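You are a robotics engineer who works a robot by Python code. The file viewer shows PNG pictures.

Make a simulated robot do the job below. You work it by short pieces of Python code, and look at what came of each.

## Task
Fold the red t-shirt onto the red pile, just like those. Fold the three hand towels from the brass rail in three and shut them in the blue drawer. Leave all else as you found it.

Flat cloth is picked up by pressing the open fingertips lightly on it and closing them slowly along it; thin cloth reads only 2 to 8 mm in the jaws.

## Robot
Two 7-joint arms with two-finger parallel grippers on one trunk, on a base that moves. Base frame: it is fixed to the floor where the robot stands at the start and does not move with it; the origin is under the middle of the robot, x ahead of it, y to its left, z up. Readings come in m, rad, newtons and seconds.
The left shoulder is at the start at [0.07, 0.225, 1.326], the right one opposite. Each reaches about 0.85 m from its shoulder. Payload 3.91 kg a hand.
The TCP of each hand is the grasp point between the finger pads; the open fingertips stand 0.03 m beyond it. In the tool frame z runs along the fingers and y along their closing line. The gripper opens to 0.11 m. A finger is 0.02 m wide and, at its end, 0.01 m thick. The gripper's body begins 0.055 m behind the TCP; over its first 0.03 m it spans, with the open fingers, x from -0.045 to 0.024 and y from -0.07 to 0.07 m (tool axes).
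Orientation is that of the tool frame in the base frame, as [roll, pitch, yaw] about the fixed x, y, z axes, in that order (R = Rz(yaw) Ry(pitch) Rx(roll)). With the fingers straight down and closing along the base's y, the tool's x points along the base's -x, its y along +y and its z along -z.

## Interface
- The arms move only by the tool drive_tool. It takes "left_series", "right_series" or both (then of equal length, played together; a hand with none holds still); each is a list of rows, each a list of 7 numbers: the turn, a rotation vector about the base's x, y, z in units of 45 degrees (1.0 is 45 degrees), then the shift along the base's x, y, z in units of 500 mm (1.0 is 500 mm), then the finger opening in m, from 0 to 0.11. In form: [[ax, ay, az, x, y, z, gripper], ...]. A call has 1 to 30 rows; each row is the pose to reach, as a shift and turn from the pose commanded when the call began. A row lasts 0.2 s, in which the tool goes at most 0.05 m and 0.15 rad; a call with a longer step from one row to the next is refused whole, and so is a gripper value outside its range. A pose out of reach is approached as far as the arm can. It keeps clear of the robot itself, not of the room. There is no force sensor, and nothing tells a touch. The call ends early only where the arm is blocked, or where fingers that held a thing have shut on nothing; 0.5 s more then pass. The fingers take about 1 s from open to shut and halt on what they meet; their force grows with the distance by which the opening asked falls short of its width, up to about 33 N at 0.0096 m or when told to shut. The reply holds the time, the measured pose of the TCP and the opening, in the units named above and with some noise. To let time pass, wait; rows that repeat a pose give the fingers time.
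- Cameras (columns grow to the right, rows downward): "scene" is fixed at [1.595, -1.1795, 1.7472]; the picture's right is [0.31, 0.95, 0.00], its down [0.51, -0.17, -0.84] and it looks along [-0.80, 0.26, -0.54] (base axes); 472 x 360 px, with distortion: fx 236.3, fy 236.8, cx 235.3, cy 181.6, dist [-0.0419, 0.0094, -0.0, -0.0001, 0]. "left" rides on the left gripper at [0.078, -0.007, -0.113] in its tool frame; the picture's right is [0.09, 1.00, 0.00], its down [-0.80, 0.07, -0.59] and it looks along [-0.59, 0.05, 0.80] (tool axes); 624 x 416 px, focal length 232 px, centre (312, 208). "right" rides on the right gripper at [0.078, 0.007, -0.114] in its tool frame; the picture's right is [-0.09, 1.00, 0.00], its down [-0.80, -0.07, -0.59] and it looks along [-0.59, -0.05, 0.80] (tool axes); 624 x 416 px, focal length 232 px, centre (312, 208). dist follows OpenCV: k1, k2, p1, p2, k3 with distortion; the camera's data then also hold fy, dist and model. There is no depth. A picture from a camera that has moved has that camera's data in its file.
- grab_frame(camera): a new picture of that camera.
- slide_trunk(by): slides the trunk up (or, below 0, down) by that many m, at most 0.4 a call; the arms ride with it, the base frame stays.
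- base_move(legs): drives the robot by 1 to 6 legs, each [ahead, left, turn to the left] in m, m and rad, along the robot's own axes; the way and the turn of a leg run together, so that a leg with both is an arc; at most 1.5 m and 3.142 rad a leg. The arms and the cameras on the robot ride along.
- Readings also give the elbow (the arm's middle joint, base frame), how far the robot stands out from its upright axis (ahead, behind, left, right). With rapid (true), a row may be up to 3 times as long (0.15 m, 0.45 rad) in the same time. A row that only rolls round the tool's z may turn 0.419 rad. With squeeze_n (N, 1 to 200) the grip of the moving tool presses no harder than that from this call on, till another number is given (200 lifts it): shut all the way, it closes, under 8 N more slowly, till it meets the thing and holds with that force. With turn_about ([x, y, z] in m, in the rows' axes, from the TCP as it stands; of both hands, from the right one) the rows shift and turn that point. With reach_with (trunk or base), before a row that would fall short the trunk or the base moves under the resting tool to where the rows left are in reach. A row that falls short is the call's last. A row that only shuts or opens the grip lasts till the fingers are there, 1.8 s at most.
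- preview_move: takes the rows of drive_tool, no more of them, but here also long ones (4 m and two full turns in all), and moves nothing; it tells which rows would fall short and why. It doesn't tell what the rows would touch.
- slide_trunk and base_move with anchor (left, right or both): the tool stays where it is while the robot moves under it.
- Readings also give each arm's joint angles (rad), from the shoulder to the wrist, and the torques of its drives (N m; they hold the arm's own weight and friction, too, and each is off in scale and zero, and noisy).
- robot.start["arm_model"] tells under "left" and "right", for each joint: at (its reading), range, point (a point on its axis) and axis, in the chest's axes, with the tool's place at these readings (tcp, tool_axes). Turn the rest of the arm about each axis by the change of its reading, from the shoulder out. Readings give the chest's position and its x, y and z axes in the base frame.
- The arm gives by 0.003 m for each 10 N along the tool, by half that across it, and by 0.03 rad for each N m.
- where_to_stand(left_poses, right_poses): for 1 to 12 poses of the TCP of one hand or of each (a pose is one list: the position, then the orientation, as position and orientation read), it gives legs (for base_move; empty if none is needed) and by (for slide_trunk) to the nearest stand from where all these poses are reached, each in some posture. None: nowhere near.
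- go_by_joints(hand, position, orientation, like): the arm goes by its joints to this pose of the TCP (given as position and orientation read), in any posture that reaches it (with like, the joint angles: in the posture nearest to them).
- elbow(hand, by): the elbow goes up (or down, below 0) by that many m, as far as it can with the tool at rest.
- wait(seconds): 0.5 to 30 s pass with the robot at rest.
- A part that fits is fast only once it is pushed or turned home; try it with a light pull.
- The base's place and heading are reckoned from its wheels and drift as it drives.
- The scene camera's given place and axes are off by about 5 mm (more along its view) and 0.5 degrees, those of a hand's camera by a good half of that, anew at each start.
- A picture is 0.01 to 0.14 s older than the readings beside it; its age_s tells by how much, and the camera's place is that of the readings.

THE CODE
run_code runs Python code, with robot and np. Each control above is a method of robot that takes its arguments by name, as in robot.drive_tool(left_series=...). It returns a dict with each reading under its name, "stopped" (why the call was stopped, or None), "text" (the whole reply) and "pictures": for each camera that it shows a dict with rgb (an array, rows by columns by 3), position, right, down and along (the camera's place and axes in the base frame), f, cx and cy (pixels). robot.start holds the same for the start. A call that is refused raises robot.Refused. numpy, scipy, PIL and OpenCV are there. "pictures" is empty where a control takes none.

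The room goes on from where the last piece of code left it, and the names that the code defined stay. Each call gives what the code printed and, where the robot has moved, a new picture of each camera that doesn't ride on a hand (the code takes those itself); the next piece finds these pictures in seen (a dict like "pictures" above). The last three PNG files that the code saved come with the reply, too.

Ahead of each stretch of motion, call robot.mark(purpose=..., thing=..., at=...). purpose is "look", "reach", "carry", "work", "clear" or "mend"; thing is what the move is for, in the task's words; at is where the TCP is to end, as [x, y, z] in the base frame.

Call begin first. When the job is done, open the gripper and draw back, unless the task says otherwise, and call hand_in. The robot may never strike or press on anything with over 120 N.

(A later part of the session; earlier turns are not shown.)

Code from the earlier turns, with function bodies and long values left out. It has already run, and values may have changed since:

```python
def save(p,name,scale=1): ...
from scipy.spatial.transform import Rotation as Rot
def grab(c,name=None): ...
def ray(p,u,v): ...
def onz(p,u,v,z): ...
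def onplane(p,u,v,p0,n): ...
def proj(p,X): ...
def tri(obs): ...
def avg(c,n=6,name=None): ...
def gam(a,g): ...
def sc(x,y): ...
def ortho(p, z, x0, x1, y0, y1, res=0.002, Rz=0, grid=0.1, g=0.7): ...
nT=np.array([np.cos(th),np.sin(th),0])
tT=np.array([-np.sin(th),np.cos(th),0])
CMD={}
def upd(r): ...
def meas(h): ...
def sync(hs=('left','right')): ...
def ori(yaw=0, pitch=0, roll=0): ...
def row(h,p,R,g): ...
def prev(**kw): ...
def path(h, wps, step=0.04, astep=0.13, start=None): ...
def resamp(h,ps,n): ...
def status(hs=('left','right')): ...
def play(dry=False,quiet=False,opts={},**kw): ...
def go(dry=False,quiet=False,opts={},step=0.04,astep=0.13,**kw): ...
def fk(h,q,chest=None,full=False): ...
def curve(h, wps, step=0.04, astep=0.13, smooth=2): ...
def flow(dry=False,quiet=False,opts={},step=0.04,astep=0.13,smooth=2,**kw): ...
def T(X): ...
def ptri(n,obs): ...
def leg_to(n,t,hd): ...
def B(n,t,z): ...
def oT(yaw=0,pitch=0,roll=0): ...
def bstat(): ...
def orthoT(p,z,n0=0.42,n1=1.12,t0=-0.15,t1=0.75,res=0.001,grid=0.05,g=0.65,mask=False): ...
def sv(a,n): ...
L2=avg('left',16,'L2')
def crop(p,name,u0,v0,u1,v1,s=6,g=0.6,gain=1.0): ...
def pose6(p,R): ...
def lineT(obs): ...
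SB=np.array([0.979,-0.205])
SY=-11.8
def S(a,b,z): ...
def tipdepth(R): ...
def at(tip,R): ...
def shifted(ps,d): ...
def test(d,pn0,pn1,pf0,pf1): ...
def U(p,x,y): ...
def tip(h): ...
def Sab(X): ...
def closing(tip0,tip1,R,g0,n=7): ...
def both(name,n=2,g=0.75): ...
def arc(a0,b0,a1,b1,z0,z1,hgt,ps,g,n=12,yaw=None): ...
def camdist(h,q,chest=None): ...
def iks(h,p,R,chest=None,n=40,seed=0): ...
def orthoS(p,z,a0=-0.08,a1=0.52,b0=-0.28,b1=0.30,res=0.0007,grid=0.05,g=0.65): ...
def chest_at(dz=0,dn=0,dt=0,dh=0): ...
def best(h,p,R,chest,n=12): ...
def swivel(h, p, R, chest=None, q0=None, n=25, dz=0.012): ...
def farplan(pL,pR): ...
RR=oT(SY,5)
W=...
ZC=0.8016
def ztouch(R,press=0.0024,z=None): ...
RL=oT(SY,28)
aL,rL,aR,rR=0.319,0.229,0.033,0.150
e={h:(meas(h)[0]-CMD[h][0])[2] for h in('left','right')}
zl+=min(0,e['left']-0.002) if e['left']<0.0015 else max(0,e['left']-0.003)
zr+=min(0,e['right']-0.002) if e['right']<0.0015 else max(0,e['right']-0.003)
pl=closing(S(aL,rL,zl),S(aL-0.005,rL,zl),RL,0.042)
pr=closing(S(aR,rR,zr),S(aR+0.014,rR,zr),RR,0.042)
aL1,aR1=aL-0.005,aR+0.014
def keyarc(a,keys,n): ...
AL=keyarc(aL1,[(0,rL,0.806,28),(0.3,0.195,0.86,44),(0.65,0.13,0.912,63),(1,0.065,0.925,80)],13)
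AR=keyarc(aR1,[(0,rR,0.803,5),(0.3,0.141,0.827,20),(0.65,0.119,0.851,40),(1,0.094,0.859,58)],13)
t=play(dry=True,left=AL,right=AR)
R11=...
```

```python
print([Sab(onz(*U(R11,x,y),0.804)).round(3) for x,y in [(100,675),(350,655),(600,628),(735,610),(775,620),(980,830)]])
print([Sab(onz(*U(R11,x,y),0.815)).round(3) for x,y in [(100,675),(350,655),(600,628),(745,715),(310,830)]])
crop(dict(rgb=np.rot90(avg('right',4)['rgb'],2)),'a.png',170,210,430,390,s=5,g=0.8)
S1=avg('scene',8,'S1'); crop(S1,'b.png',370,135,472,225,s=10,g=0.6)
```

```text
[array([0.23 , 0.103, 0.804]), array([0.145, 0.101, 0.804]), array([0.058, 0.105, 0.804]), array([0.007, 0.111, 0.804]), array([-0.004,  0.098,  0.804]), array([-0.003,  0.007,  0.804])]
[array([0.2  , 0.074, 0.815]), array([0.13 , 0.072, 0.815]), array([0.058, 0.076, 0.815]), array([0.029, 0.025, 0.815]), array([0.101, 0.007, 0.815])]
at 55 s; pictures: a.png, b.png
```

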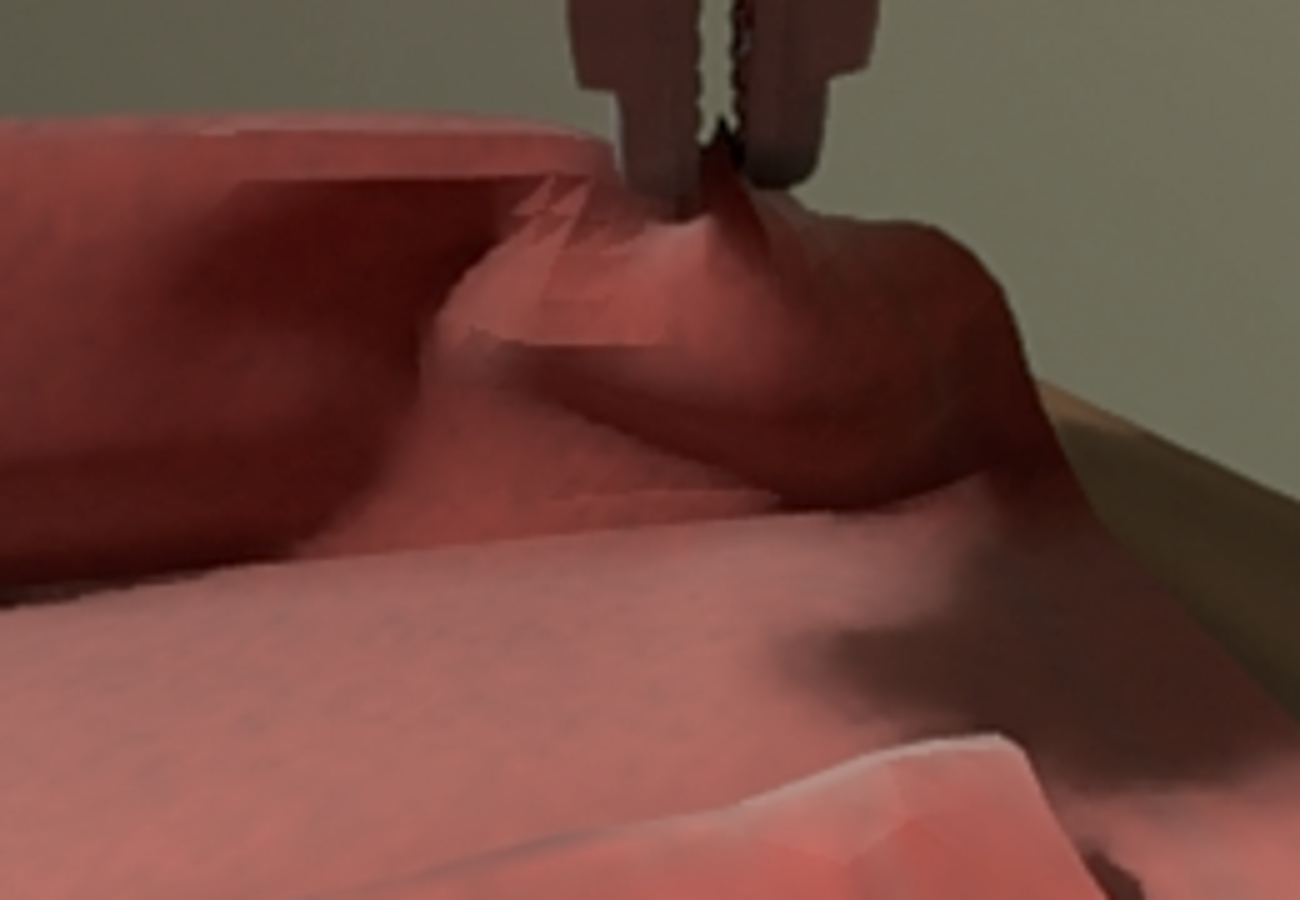

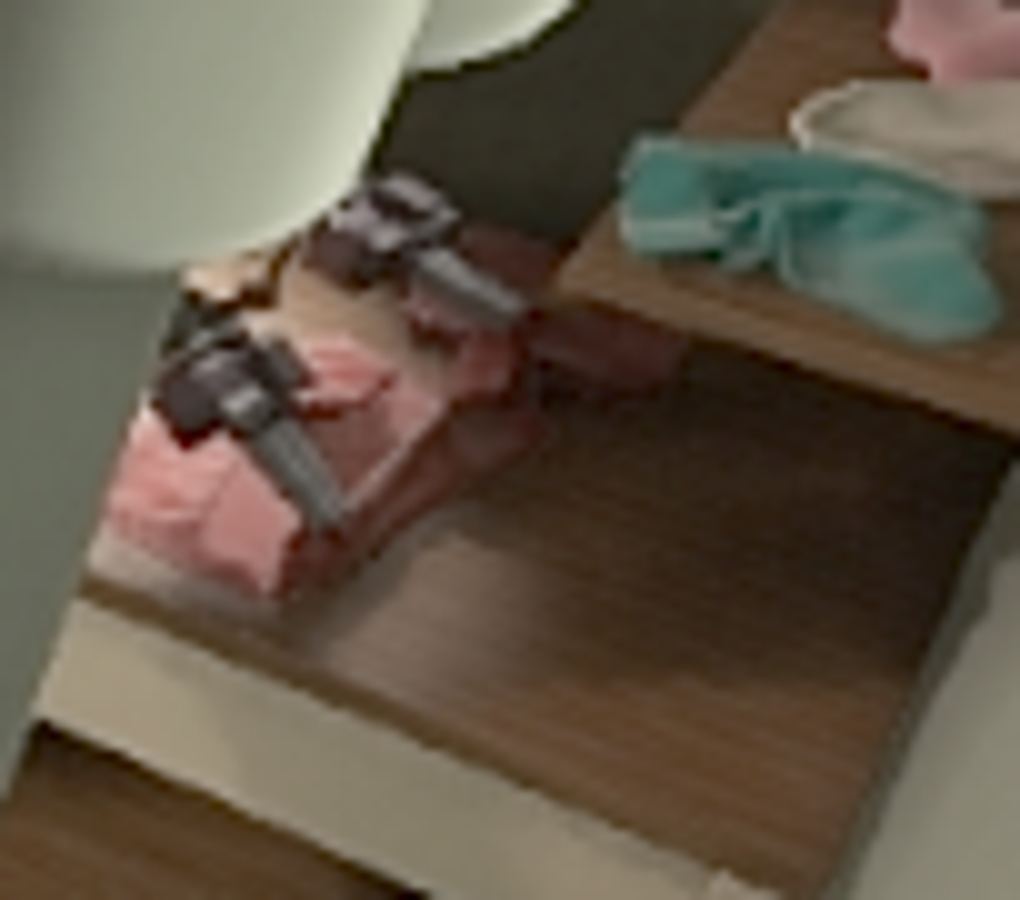

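```python
R1_=oT(SY,84);R2_=oT(SY,60)
Wd=dict(left=[(at(S(aL1,0.040,0.920),R1_),R1_,0.0,0.012)],right=[(at(S(aR1,0.084,0.857),R2_),R2_,0.0,0.005)])
robot.mark(purpose="work",thing="red t-shirt",at=list(Wd['left'][0][0]))
go(**Wd,quiet=True)
go(left=[(None,None,0.05)])
L12,R12=both('12',g=0.6)
```

```text
left p [0.5616 0.5519 0.9229] err mm [ 0.1 -0.5 -0.2] ang [ 0.001 -0.002 -0.002] gap 0.0498 elb [0.034, 0.455, 1.043] 
    q [-0.332, 0.25, -0.278, 1.731, 0.127, 0.112, 0.164] tau [3.85, -0.23, 1.41, 10.77, 0.48, 0.7, -0.17]
t 57.7 base [0.1622, 0.1949, 0.44] chest [0.1662, 0.1928, 1.3252] out [0.55, 0.26, 0.36, 0.41]
at 58 s; pictures: scene, a.png, b.png
```

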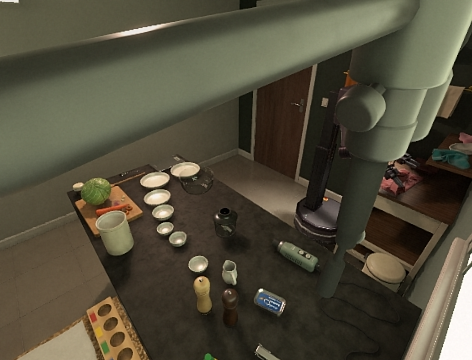

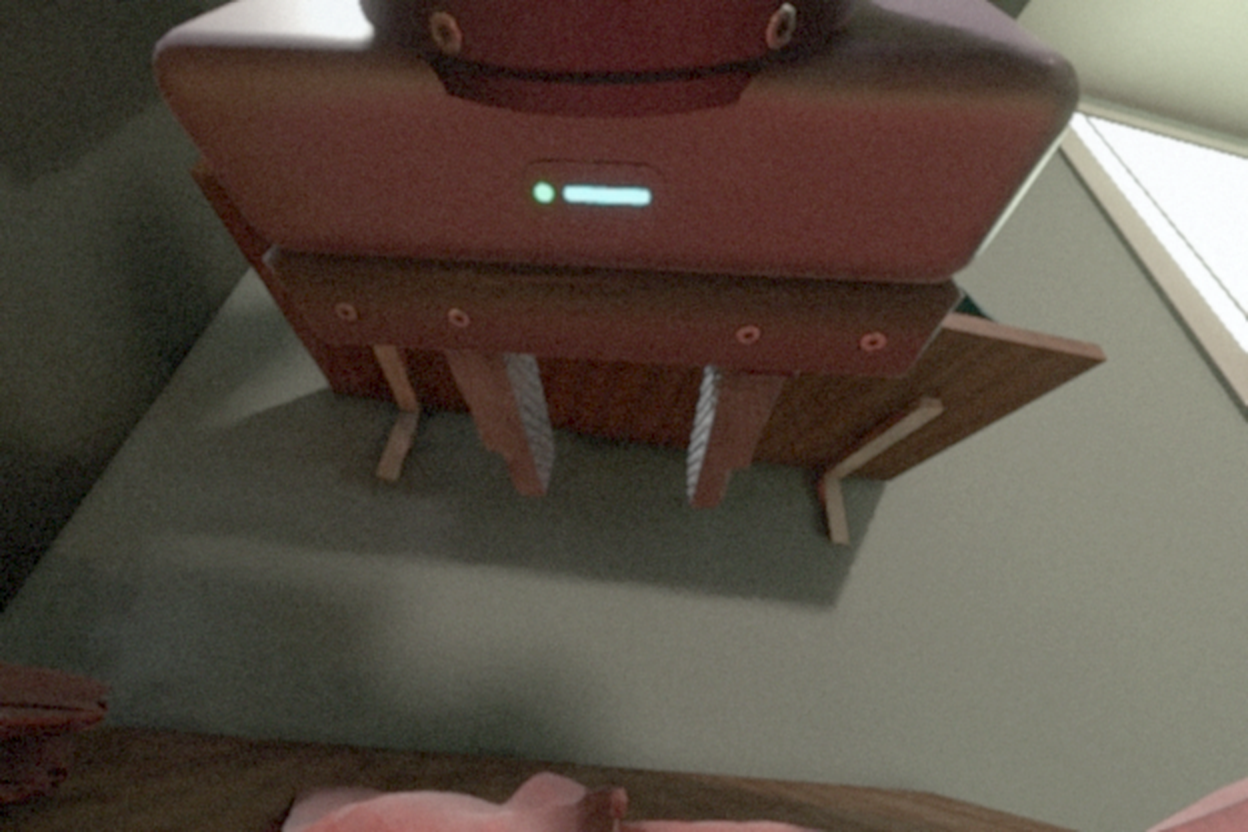

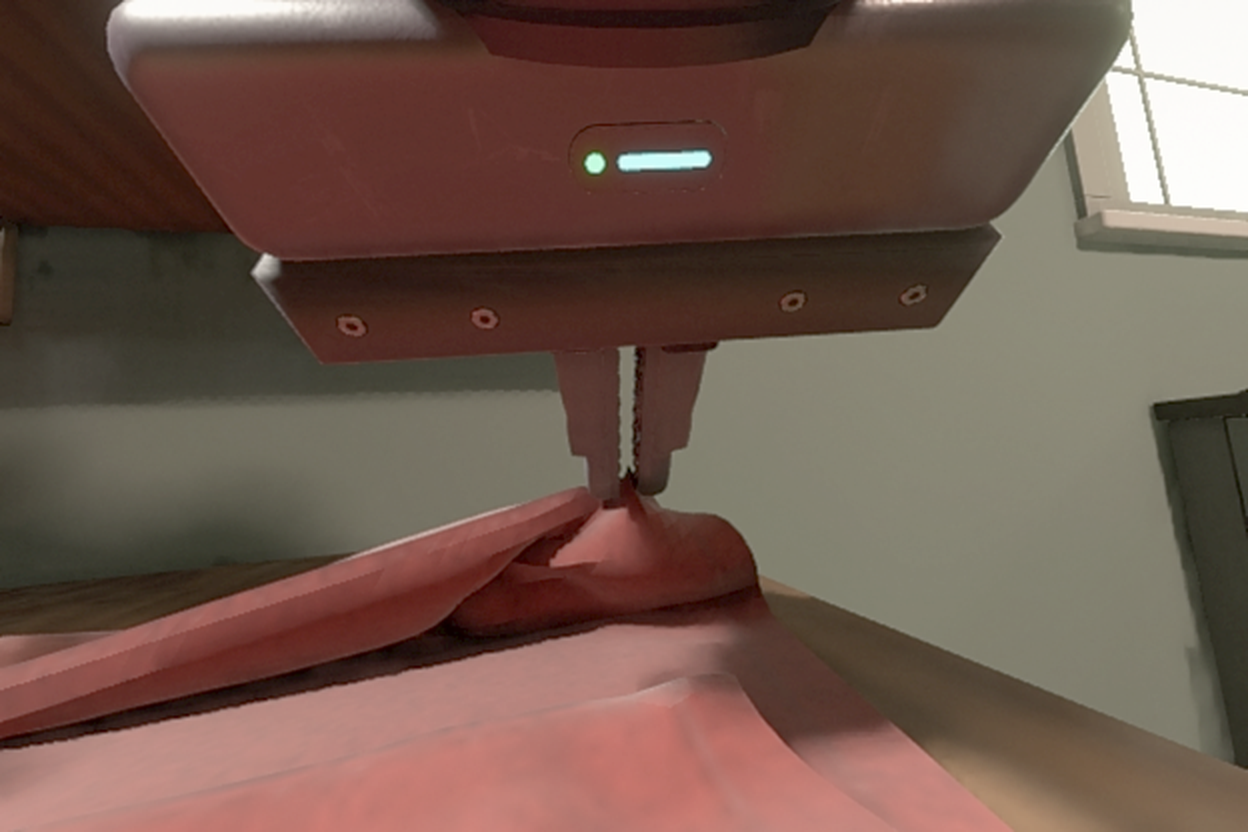

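```python
robot.mark(purpose="clear",thing="red t-shirt",at=list(at(S(0.05,-0.08,0.96),oT(SY,32))))
go(right=[(None,None,0.05)],quiet=True)
Rv=oT(SY,32)
W=dict(left=[(at(S(0.30,-0.07,0.97),Rv),Rv,0.05)],right=[(at(S(0.047,0.075,0.90),oT(SY,55)),oT(SY,55),0.05),(at(S(0.04,-0.07,0.96),Rv),Rv,0.05)])
t=flow(dry=True,**W)
if 'fall short' not in t:
    flow(**W); bstat()
    L13,R13=both('13',n=4,g=0.7)
    sv(np.concatenate([orthoS(L13,0.81,-0.05,0.5,-0.15,0.2),orthoS(R13,0.81,-0.05,0.5,-0.15,0.2)],0),'c.png')
```

```text
7 rows: every row is in reach
left p [0.4712 0.517  0.9951] err mm [ 0.1  0.2 -0.3] ang [0.003 0.    0.004] gap 0.0498 elb [0.061, 0.38, 1.037] 
    q [-0.349, -0.037, 0.016, 2.327, -0.579, -1.401, 0.361] tau [3.11, -2.41, -1.03, 9.34, 0.33, 0.3, -0.1]
right p [0.5302 0.2636 0.9857] err mm [-0.2 -0.   0.3] ang [-0.001 -0.002  0.004] gap 0.0498 elb [0.569, -0.052, 1.169] 
    q [0.925, 0.648, -1.911, 2.267, 1.154, -1.77, 0.846] tau [11.36, -0.59, 7.56, 5.73, 0.34, 0.32, 0.02]
t 61.0 base [0.1622, 0.1948, 0.44] chest [0.1663, 0.193, 1.3254] out [0.45, 0.26, 0.28, 0.46]
base T [0.2293 0.108  0.    ] 0.21014298575622092
left T [0.6455 0.2694 0.9951] elbow T [0.2159 0.3186 1.037 ]
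right T [0.5919 0.0148 0.9857] elbow T [ 0.4937 -0.2876  1.169 ]
at 61 s; pictures: scene, a.png, b.png, c.png
```

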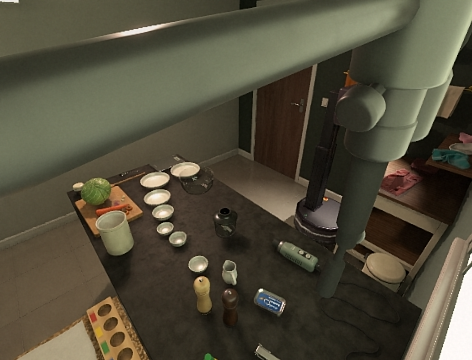

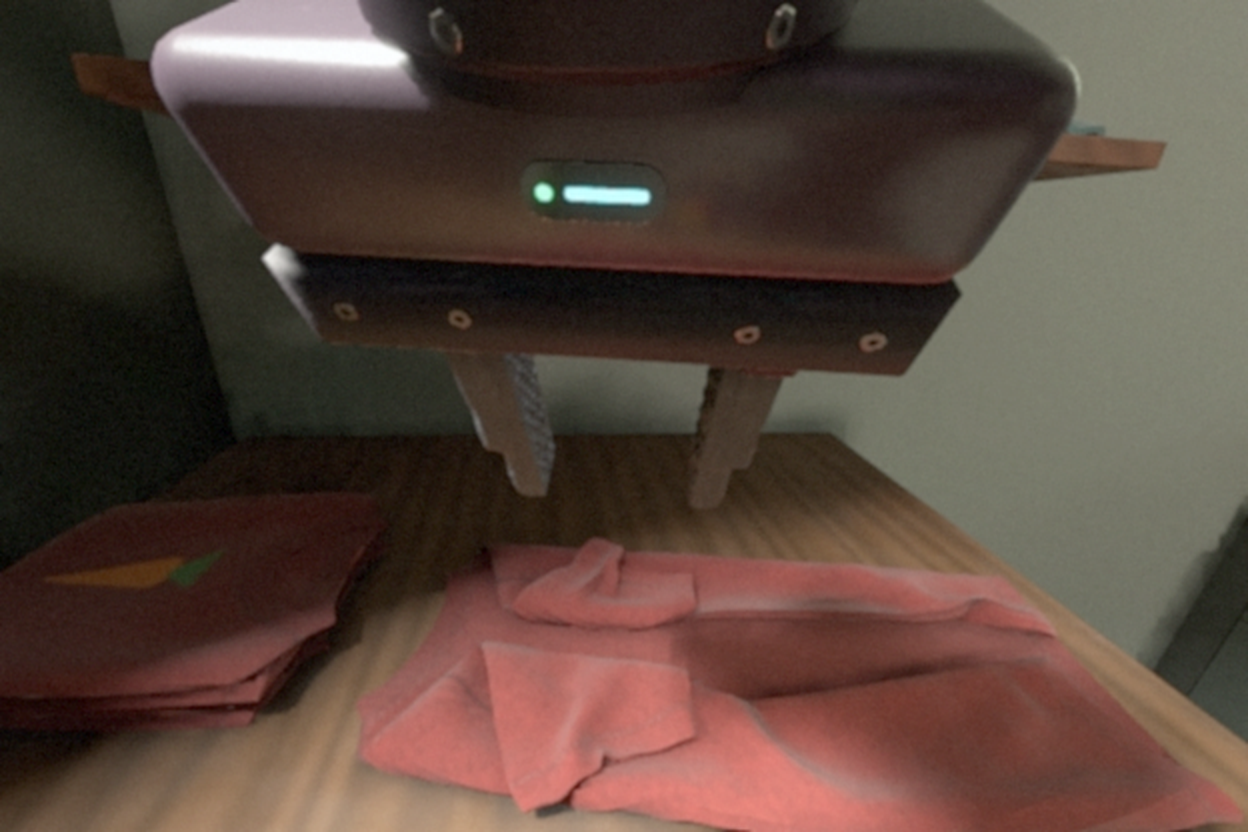

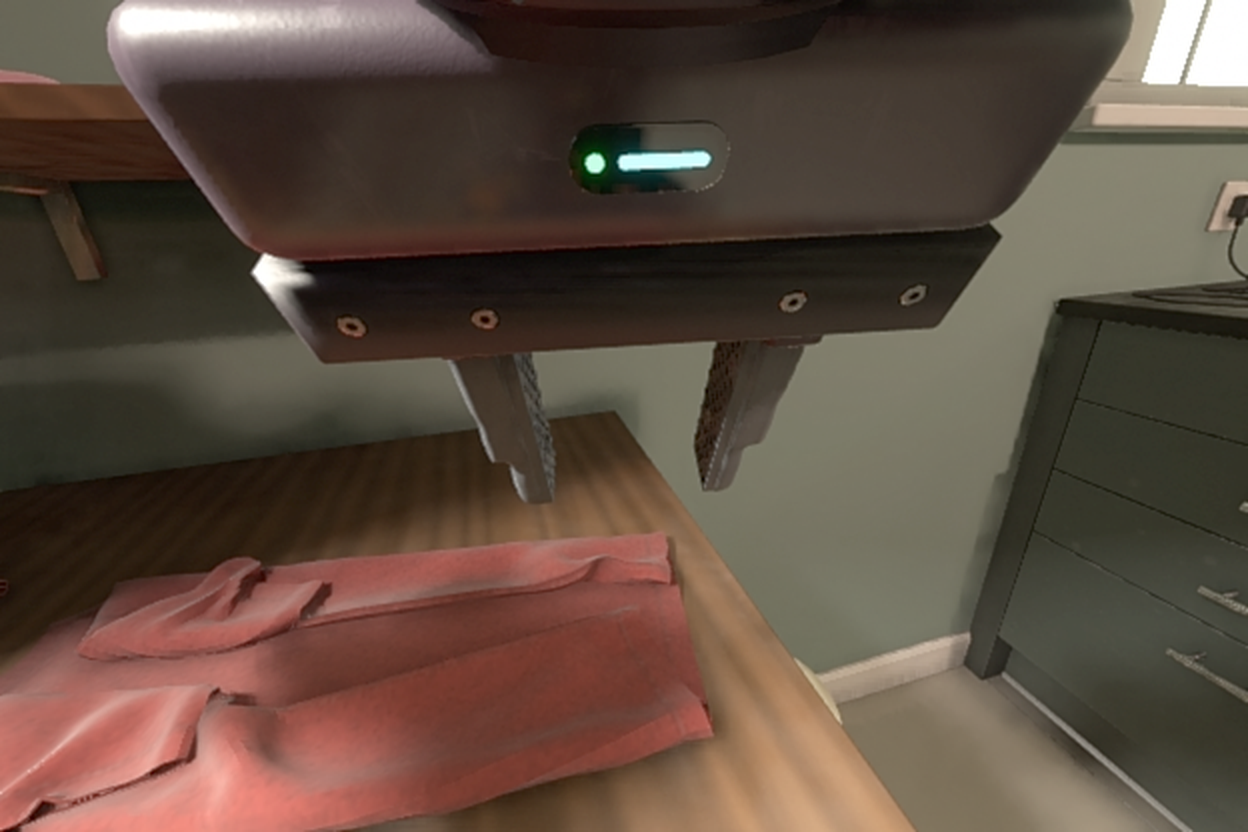

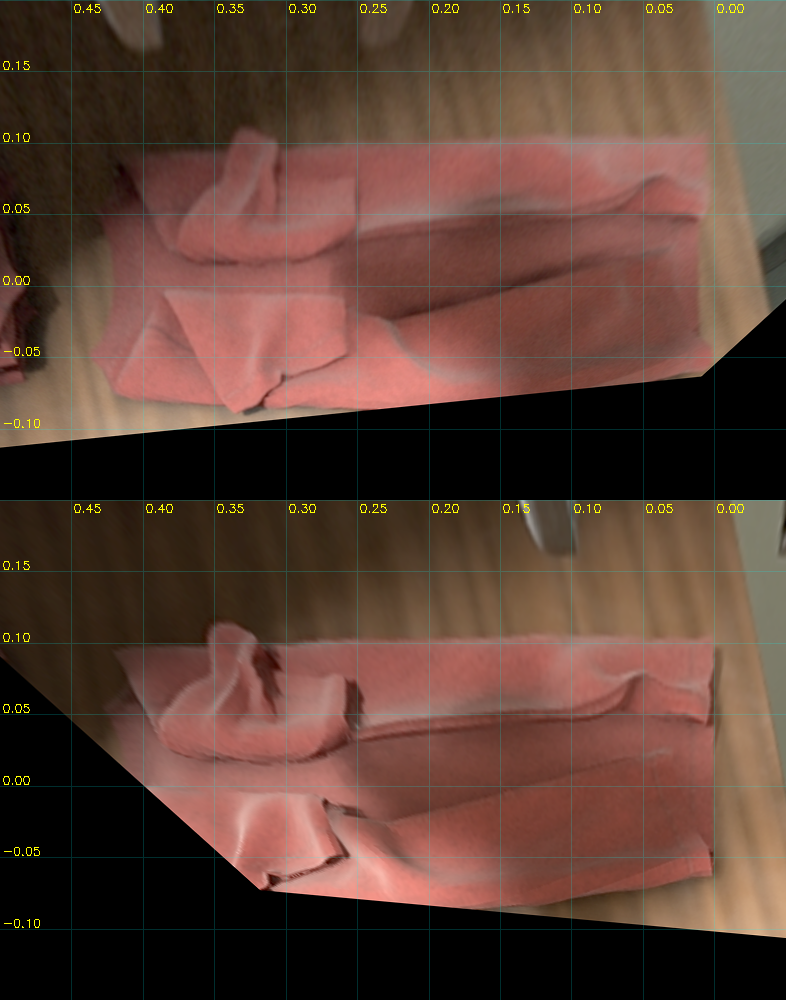

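```python
ptri('far hem corner',[U(L13,998,577),U(R13,666,534)])
ptri('far flap hem',[U(L13,1053,635),U(R13,670,583)])
ptri('near hem corner',[U(L13,1243,815),U(R13,712,735)])
ptri('far sleeve tip',[U(L13,600,540),U(R13,243,560)])
ptri('wall corner',[U(L13,236,440),(L2,800/2,120/2)])
ptri('shelf left',[U(L13,73,56),U(L12,205,160)])
print('wall',[T(onplane(*U(L13,x,y),nT*1.09,nT)) for x,y in [(236,440),(160,170),(115,40)]],[T(onplane(*U(L12,x,y),nT*1.09,nT)) for x,y in [(5,612),(245,275)]])
bW=SB[0]*nT+SB[1]*tT
def rollb(R,phi): return Rot.from_rotvec(bW*np.radians(phi))*R
RH=oT(SY,30); bH=0.022
def halfarc(n=16):
    out=[]
    for i in range(1,n+1):
        ph=np.pi*i/n; s=(1-np.cos(ph))/2
        R=rollb(RH,-40*min(1,i/n*1.3))
        out.append((at(S(0.047+(0.392-0.047)*s,bH+(0.012-bH)*s,0.808+0.034*s+0.125*np.sin(ph)),R),R,0.0))
    return out
pre=[(at(S(0.03,bH,0.86),RH),RH,0.036),(at(S(0.03,bH,0.805),RH),RH,0.036)]
Rw=oT(50,35)
play(dry=True,left=pre+halfarc(8),right=[(B(0.56,-0.24,1.0),Rw,0.05)]*10)
```

```text
far hem corner [0.7385 0.2681 0.7982] T [ 0.7826 -0.0691  0.7982] [array([-0. , -0.6]), array([0.1, 0.6])]
far flap hem [0.6735 0.2604 0.8035] T [ 0.7204 -0.0486  0.8035] [array([-0.1, -0.8]), array([0.1, 0.7])]
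near hem corner [0.5671 0.2327 0.8068] T [ 0.6123 -0.0288  0.8068] [array([-1.8, -3.5]), array([0.5, 3.1])]
far sleeve tip [0.6409 0.5817 0.8204] T [0.8268 0.2564 0.8204] [array([-0. ,  0.4]), array([ 0.1, -0.4])]
wall corner [0.7178 1.1049 0.7793] T [1.1175 0.698  0.7793] [array([-0.1,  0.1]), array([-0.1, -0.1])]
shelf left [0.5422 0.8416 1.1218] T [0.8471 0.5336 1.1218] [array([-3.3,  0.2]), array([2.7, 1.1])]
wall [array([1.09  , 0.6795, 0.7915]), array([1.09  , 0.6777, 1.0852]), array([1.09  , 0.684 , 1.1894])] [array([1.09  , 0.6708, 0.866 ]), array([1.09  , 0.6699, 1.2307])]
10 rows: every row is in reach
at 61 s; pictures: scene
```

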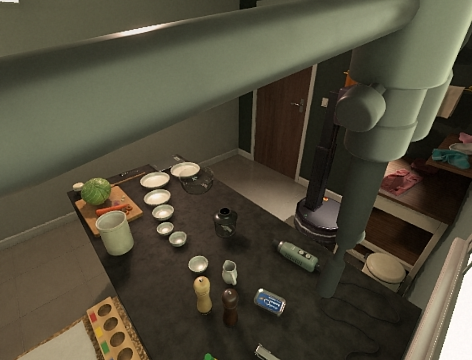

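```python
W=dict(left=[(at(S(0.10,0.0,0.90),RH),RH,0.04),(at(S(0.03,bH,0.845),RH),RH,0.036)],right=[(B(0.57,-0.22,0.99),Rw,0.05)])
t=flow(dry=True,**W)
if 'fall short' not in t:
    robot.mark(purpose="reach",thing="red t-shirt",at=list(at(S(0.03,bH,0.805),RH)))
    flow(**W); bstat()
    L14,R14=both('14',n=4,g=0.7)
    sv(np.concatenate([orthoS(L14,0.805,-0.06,0.2,-0.1,0.15,res=0.0005,grid=0.02),orthoS(R14,0.805,-0.06,0.2,-0.1,0.15,res=0.0005,grid=0.02)],1),'c.png')
```

```text
9 rows: every row is in reach
left p [0.6235 0.2751 0.8708] err mm [ 0.4  0.  -0.2] ang [-0.003 -0.001  0.   ] gap 0.0378 elb [0.255, 0.489, 1.058] 
    q [0.454, 0.086, -1.206, 1.468, -0.026, -1.267, 1.059] tau [8.51, -8.87, 4.8, 9.39, 0.6, 0.17, -0.13]
right p [0.6095 0.0409 0.9903] err mm [-0.1 -0.6  0.3] ang [ 0.002 -0.001 -0.002] gap 0.0498 elb [0.321, -0.251, 1.187] 
    q [-0.77, 0.899, 0.667, 2.194, -1.213, -0.079, 0.756] tau [2.27, 5.31, 9.79, 4.09, 0.83, 0.54, -0.05]
t 66.5 base [0.1622, 0.1949, 0.44] chest [0.1671, 0.1902, 1.3252] out [0.48, 0.26, 0.3, 0.54]
base T [0.2294 0.1081 0.    ] 0.21014298575622092
left T [ 0.6813 -0.0142  0.8708] elbow T [0.4378 0.3354 1.058 ]
right T [ 0.5697 -0.2205  0.9903] elbow T [ 0.1848 -0.3631  1.187 ]
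at 66 s; pictures: scene, a.png, b.png, c.png
```

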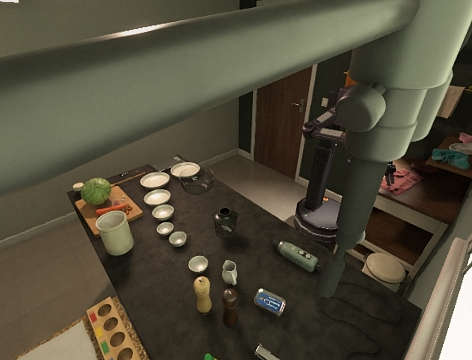

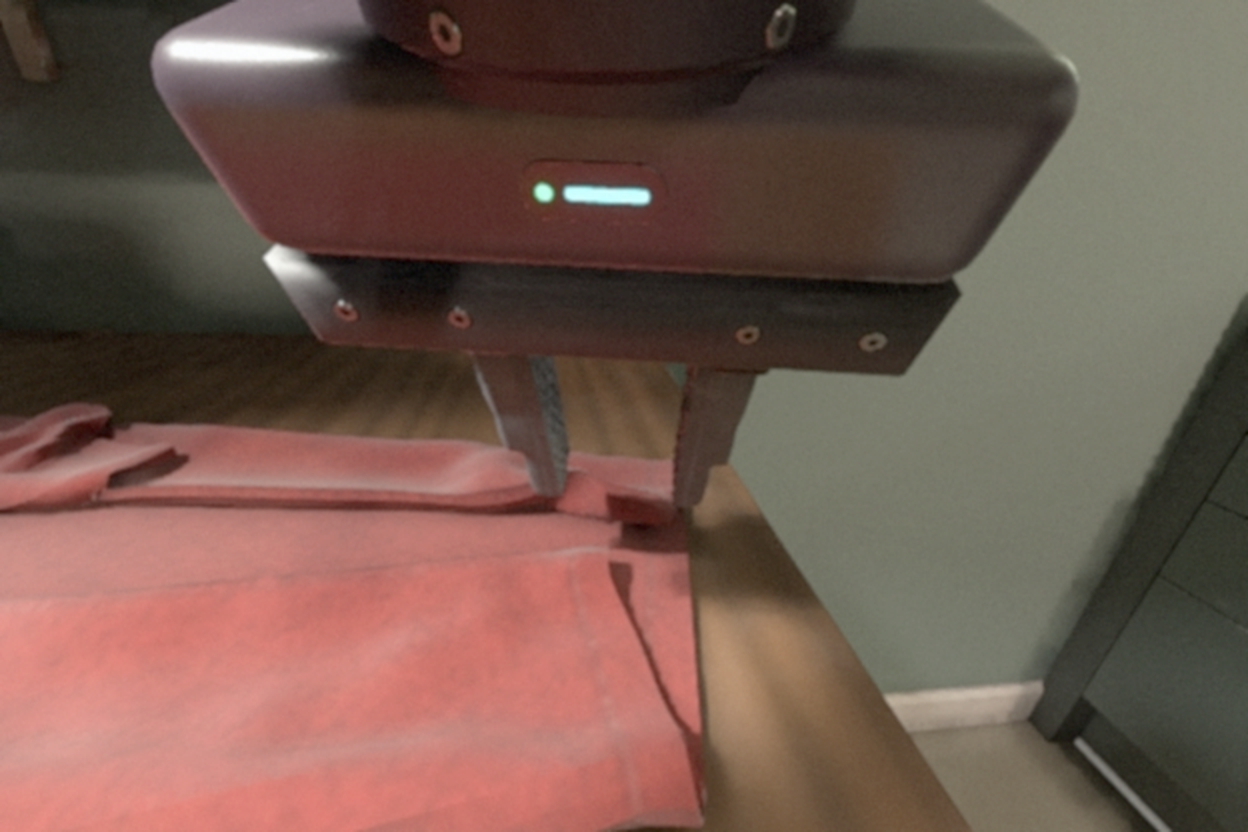

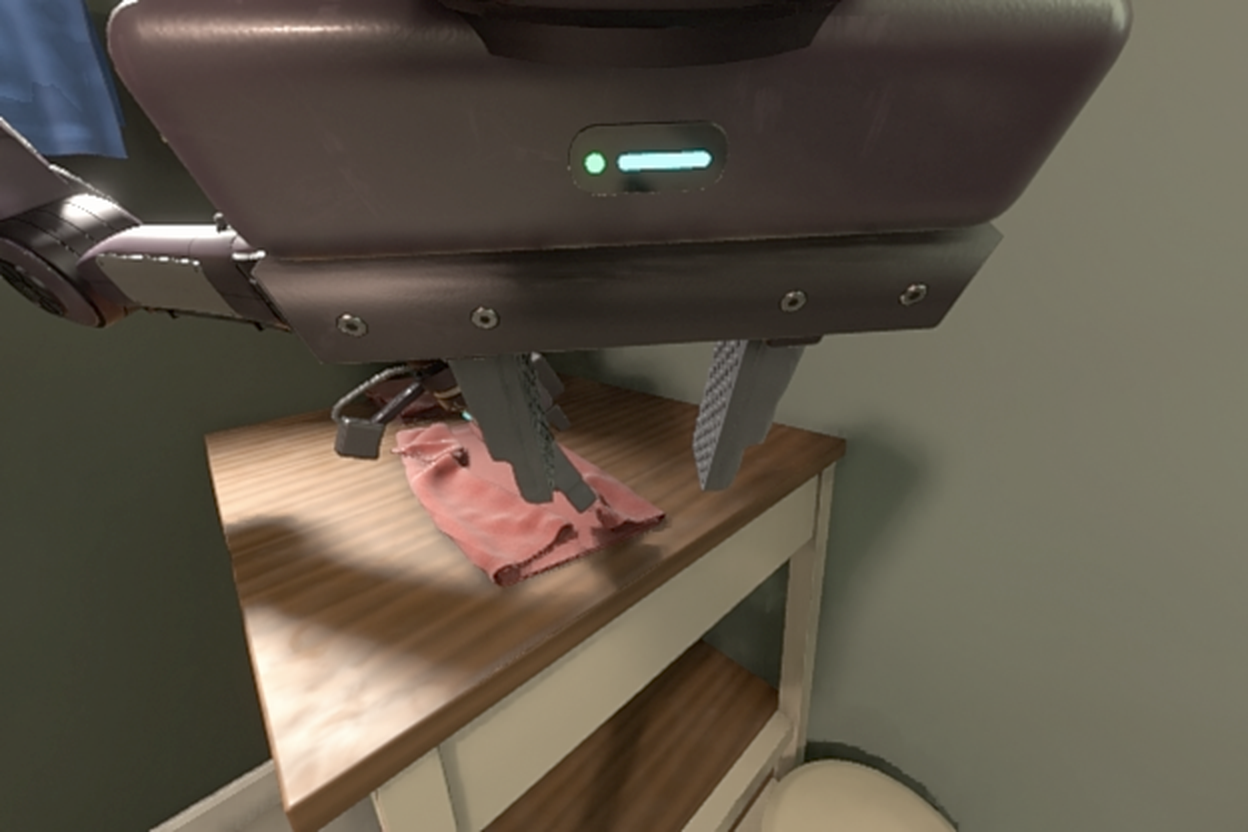

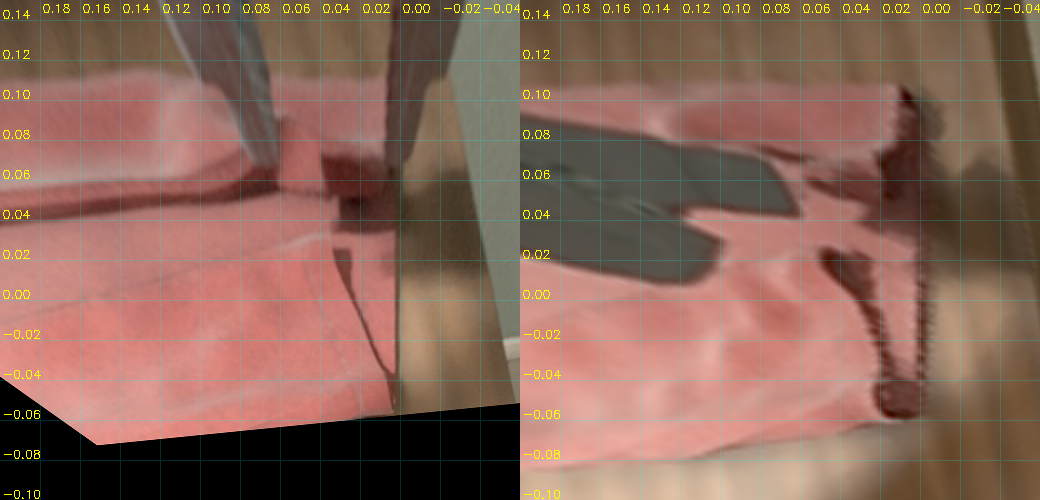

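```python
RH2=rollb(RH,1.5); zh=ztouch(RH,0.002)
go(left=[(at(S(0.031,bH,zh+0.01),RH2),RH2,0.04,0.015),(at(S(0.031,bH,zh),RH2),RH2,0.04,0.008)])
robot.mark(purpose="work",thing="red t-shirt",at=list(at(S(0.046,bH,zh),RH2)))
pl=closing(S(0.031,bH,zh),S(0.046,bH,zh),RH2,0.04)
play(left=pl+[pl[-1]])
L15,R15=both('15',n=4)
```

```text
left p [0.6235 0.2748 0.8336] err mm [ 0.4 -0.6  3. ] ang [ 0.001 -0.006  0.003] gap 0.0378 elb [0.264, 0.486, 1.062] 
    q [0.487, 0.065, -1.293, 1.342, -0.005, -1.192, 1.114] tau [6.79, -6.79, 2.47, 5.97, 0.22, 0.06, -0.11]
t 68.1 base [0.1622, 0.1949, 0.44] chest [0.1663, 0.19, 1.3253] out [0.48, 0.26, 0.29, 0.54]
left p [0.621  0.2874 0.8337] err mm [ 1.3 -2.6  3.1] ang [-0.002 -0.004 -0.006] gap 0.0082 elb [0.257, 0.495, 1.061] 
    q [0.475, 0.101, -1.267, 1.377, -0.024, -1.183, 1.101] tau [6.8, -4.23, 4.09, 5.31, 0.34, -0.38, -0.11]
t 69.8 base [0.1622, 0.1948, 0.44] chest [0.1664, 0.1897, 1.3252] out [0.48, 0.26, 0.3, 0.54]
at 70 s; pictures: scene, a.png, b.png
```

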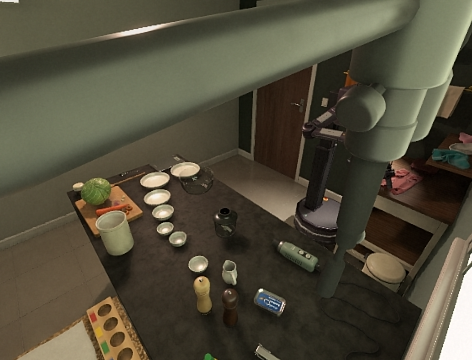

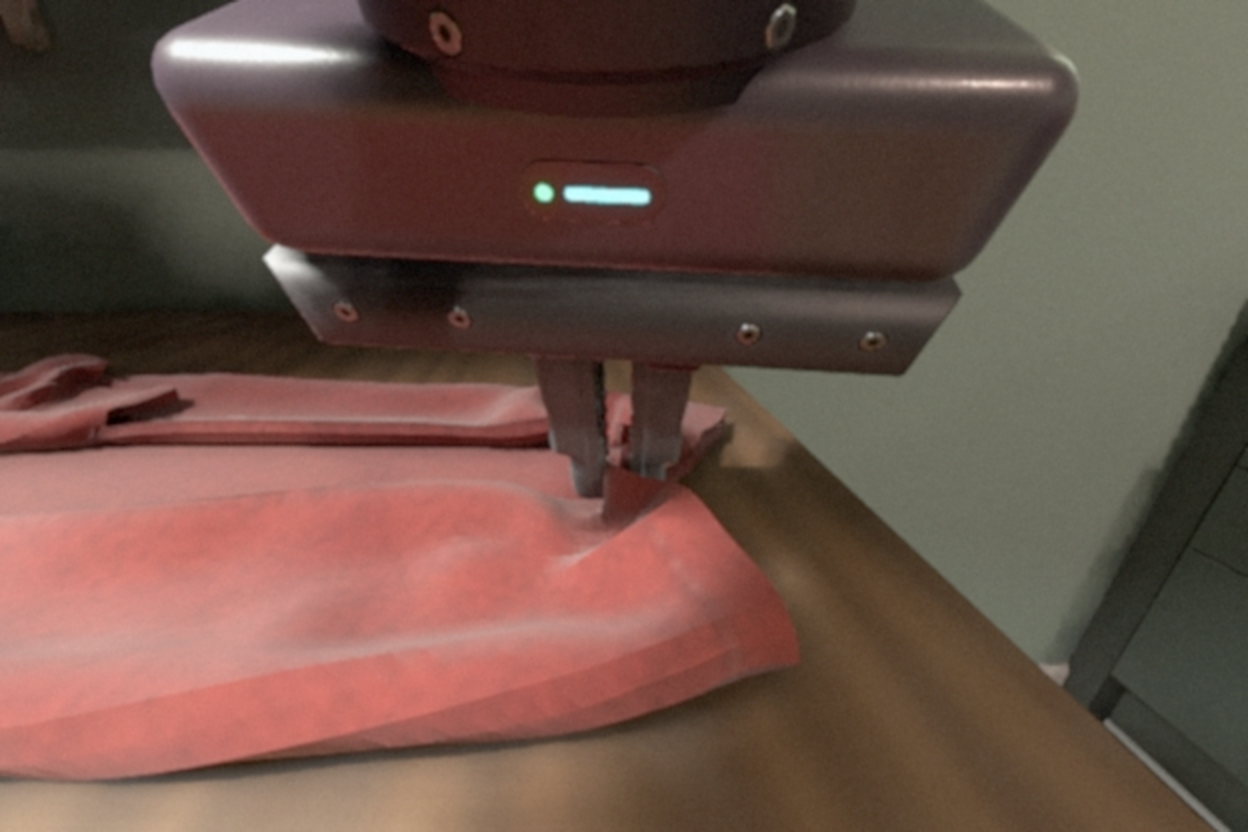

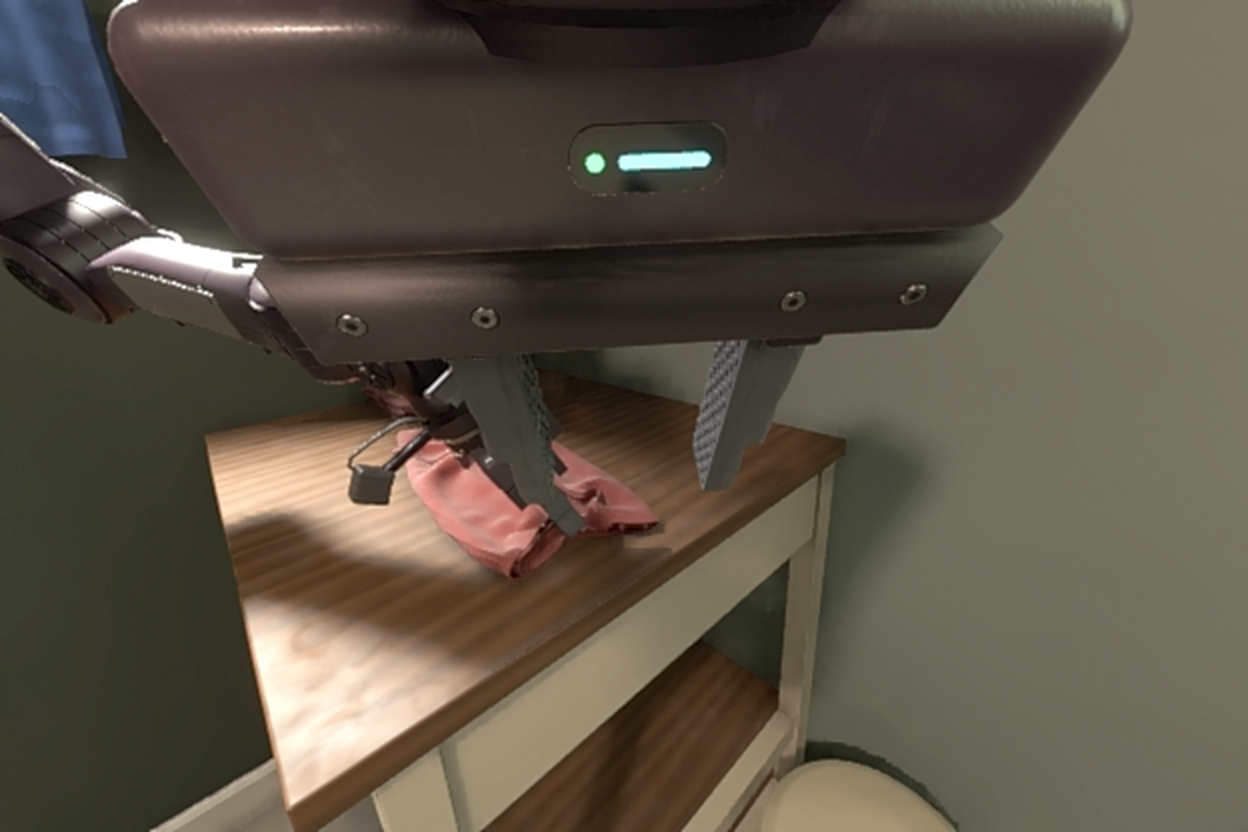

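```python
HA=halfarc(18)
t=play(dry=True,left=HA)
if 'fall short' not in t:
    robot.mark(purpose="work",thing="red t-shirt",at=list(HA[-1][0]))
    play(left=HA[:10]); bstat()
    L16,R16=both('16',n=4)
    S1=avg('scene',8,'S1'); crop(S1,'c.png',370,135,472,225,s=8,g=0.6)
```

```text
18 rows: every row is in reach
left p [0.5649 0.4993 0.9736] err mm [ 0.4 -0.4 -0.2] ang [ 0.007 -0.001 -0.   ] gap 0.0038 elb [0.131, 0.642, 1.119] 
    q [0.333, 0.754, -0.529, 1.901, -1.004, -0.469, 1.806] tau [9.67, 4.3, 7.67, 7.04, 1.25, 0.21, -0.09]
t 73.1 base [0.1622, 0.1949, 0.44] chest [0.1668, 0.1914, 1.3261] out [0.52, 0.26, 0.5, 0.54]
base T [0.2294 0.1081 0.    ] 0.21014298575622092
left T [0.723  0.2138 0.9736] elbow T [0.39   0.5265 1.119 ]
right T [ 0.5696 -0.2208  0.9903] elbow T [ 0.1848 -0.3631  1.188 ]
at 74 s; pictures: scene, a.png, b.png, c.png
```

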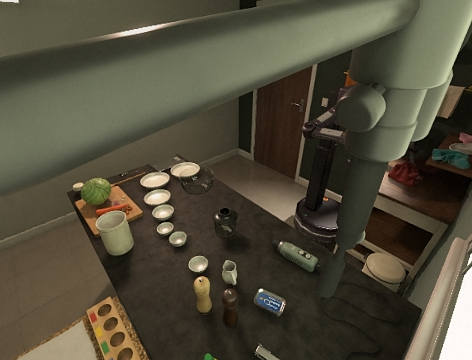

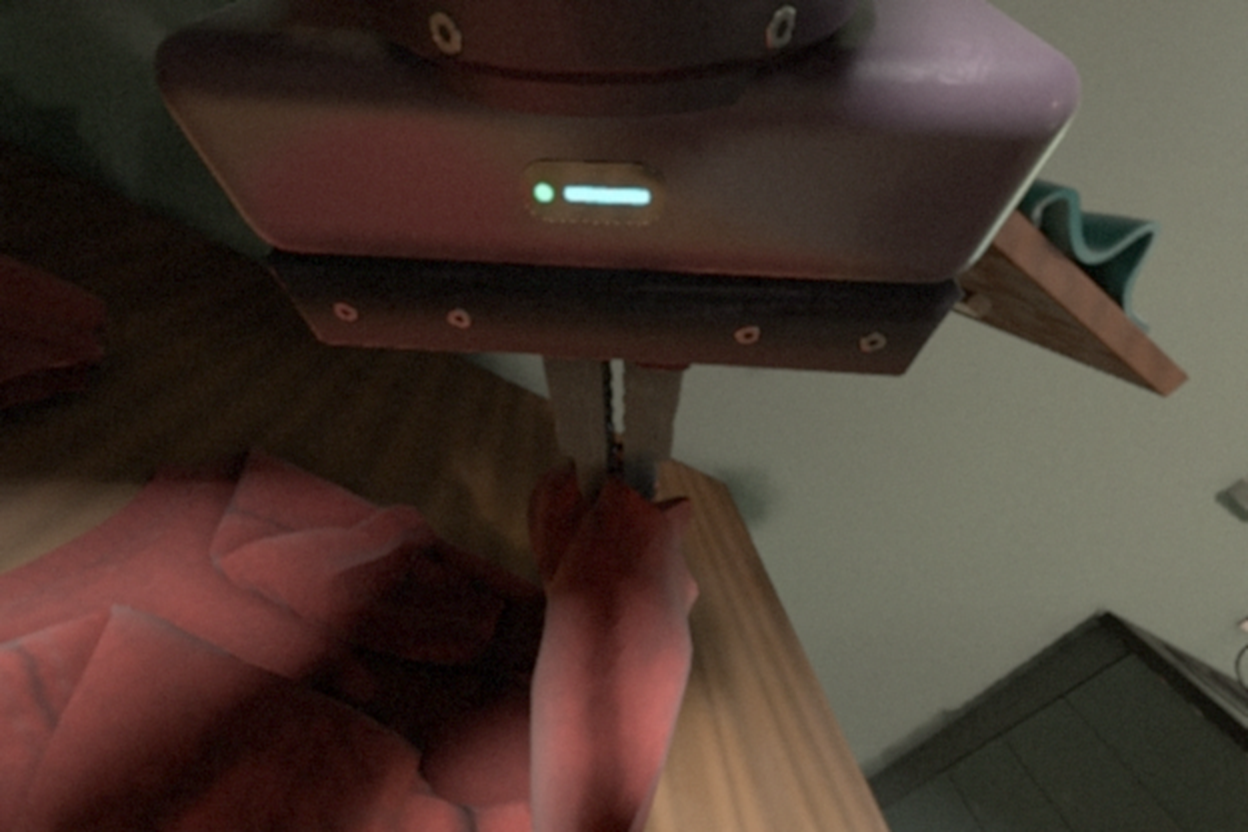

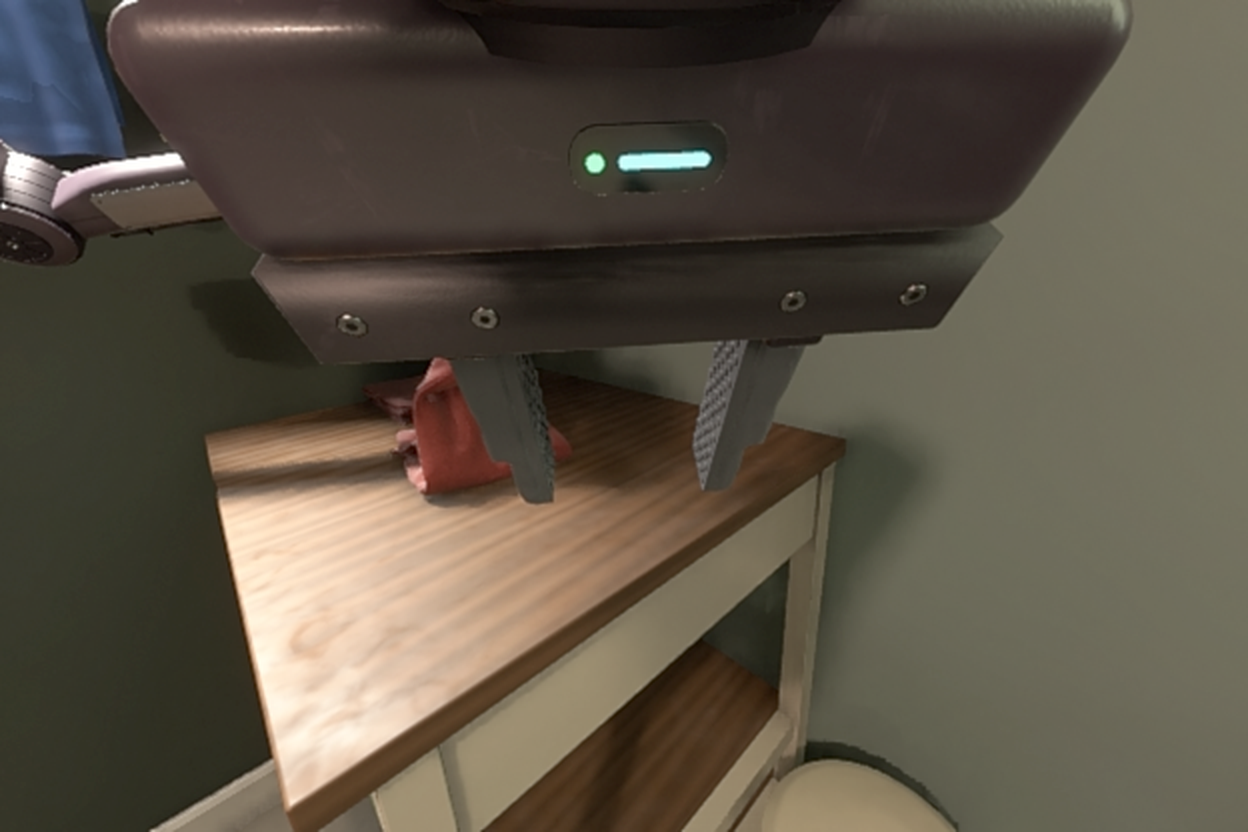

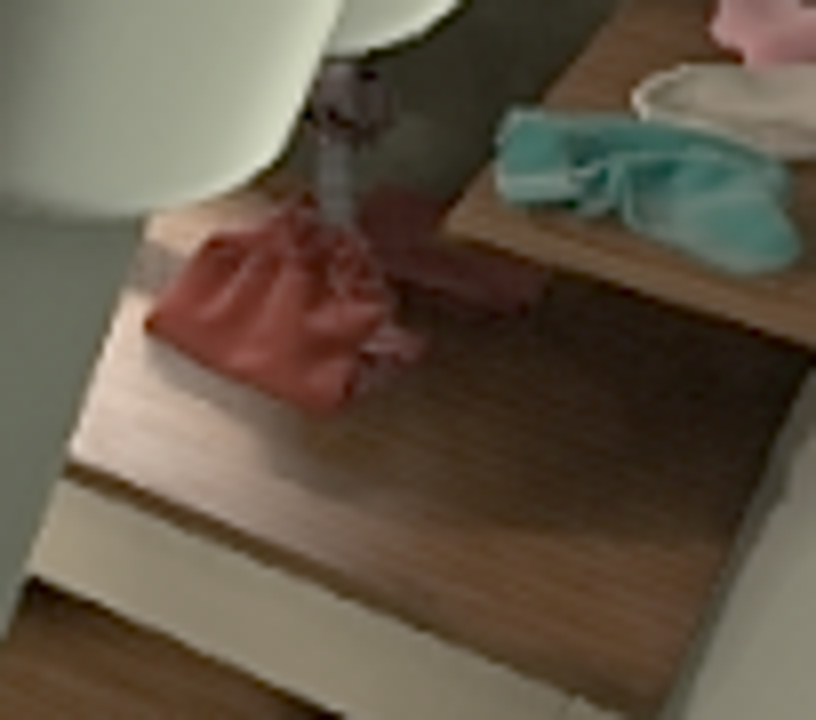

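```python
play(left=HA[10:]); bstat(); print(Sab(tip('left')))
L17,R17=both('17',n=4)
S1=avg('scene',8,'S1'); crop(S1,'b.png',370,135,472,225,s=8,g=0.6)
sv(orthoS(R17,0.808,0.1,0.55,-0.15,0.18,res=0.0005,grid=0.02),'c.png')
```

```text
left p [0.5272 0.642  0.862 ] err mm [0.1 0.4 0.1] ang [ 0.001 -0.001  0.001] gap 0.0037 elb [0.11, 0.648, 1.126] 
    q [0.269, 0.815, -0.464, 1.314, -0.923, 0.119, 1.379] tau [9.28, 10.45, 7.78, 6.0, 0.49, 0.52, -0.07]
t 75.8 base [0.1622, 0.1949, 0.44] chest [0.1664, 0.1924, 1.3261] out [0.54, 0.26, 0.51, 0.54]
base T [0.2294 0.1081 0.    ] 0.21014298575622092
left T [0.7491 0.359  0.862 ] elbow T [0.3736 0.5408 1.126 ]
right T [ 0.5696 -0.2199  0.9907] elbow T [ 0.1848 -0.3631  1.188 ]
[0.3926 0.0123 0.8421]
at 76 s; pictures: scene, a.png, b.png, c.png
```

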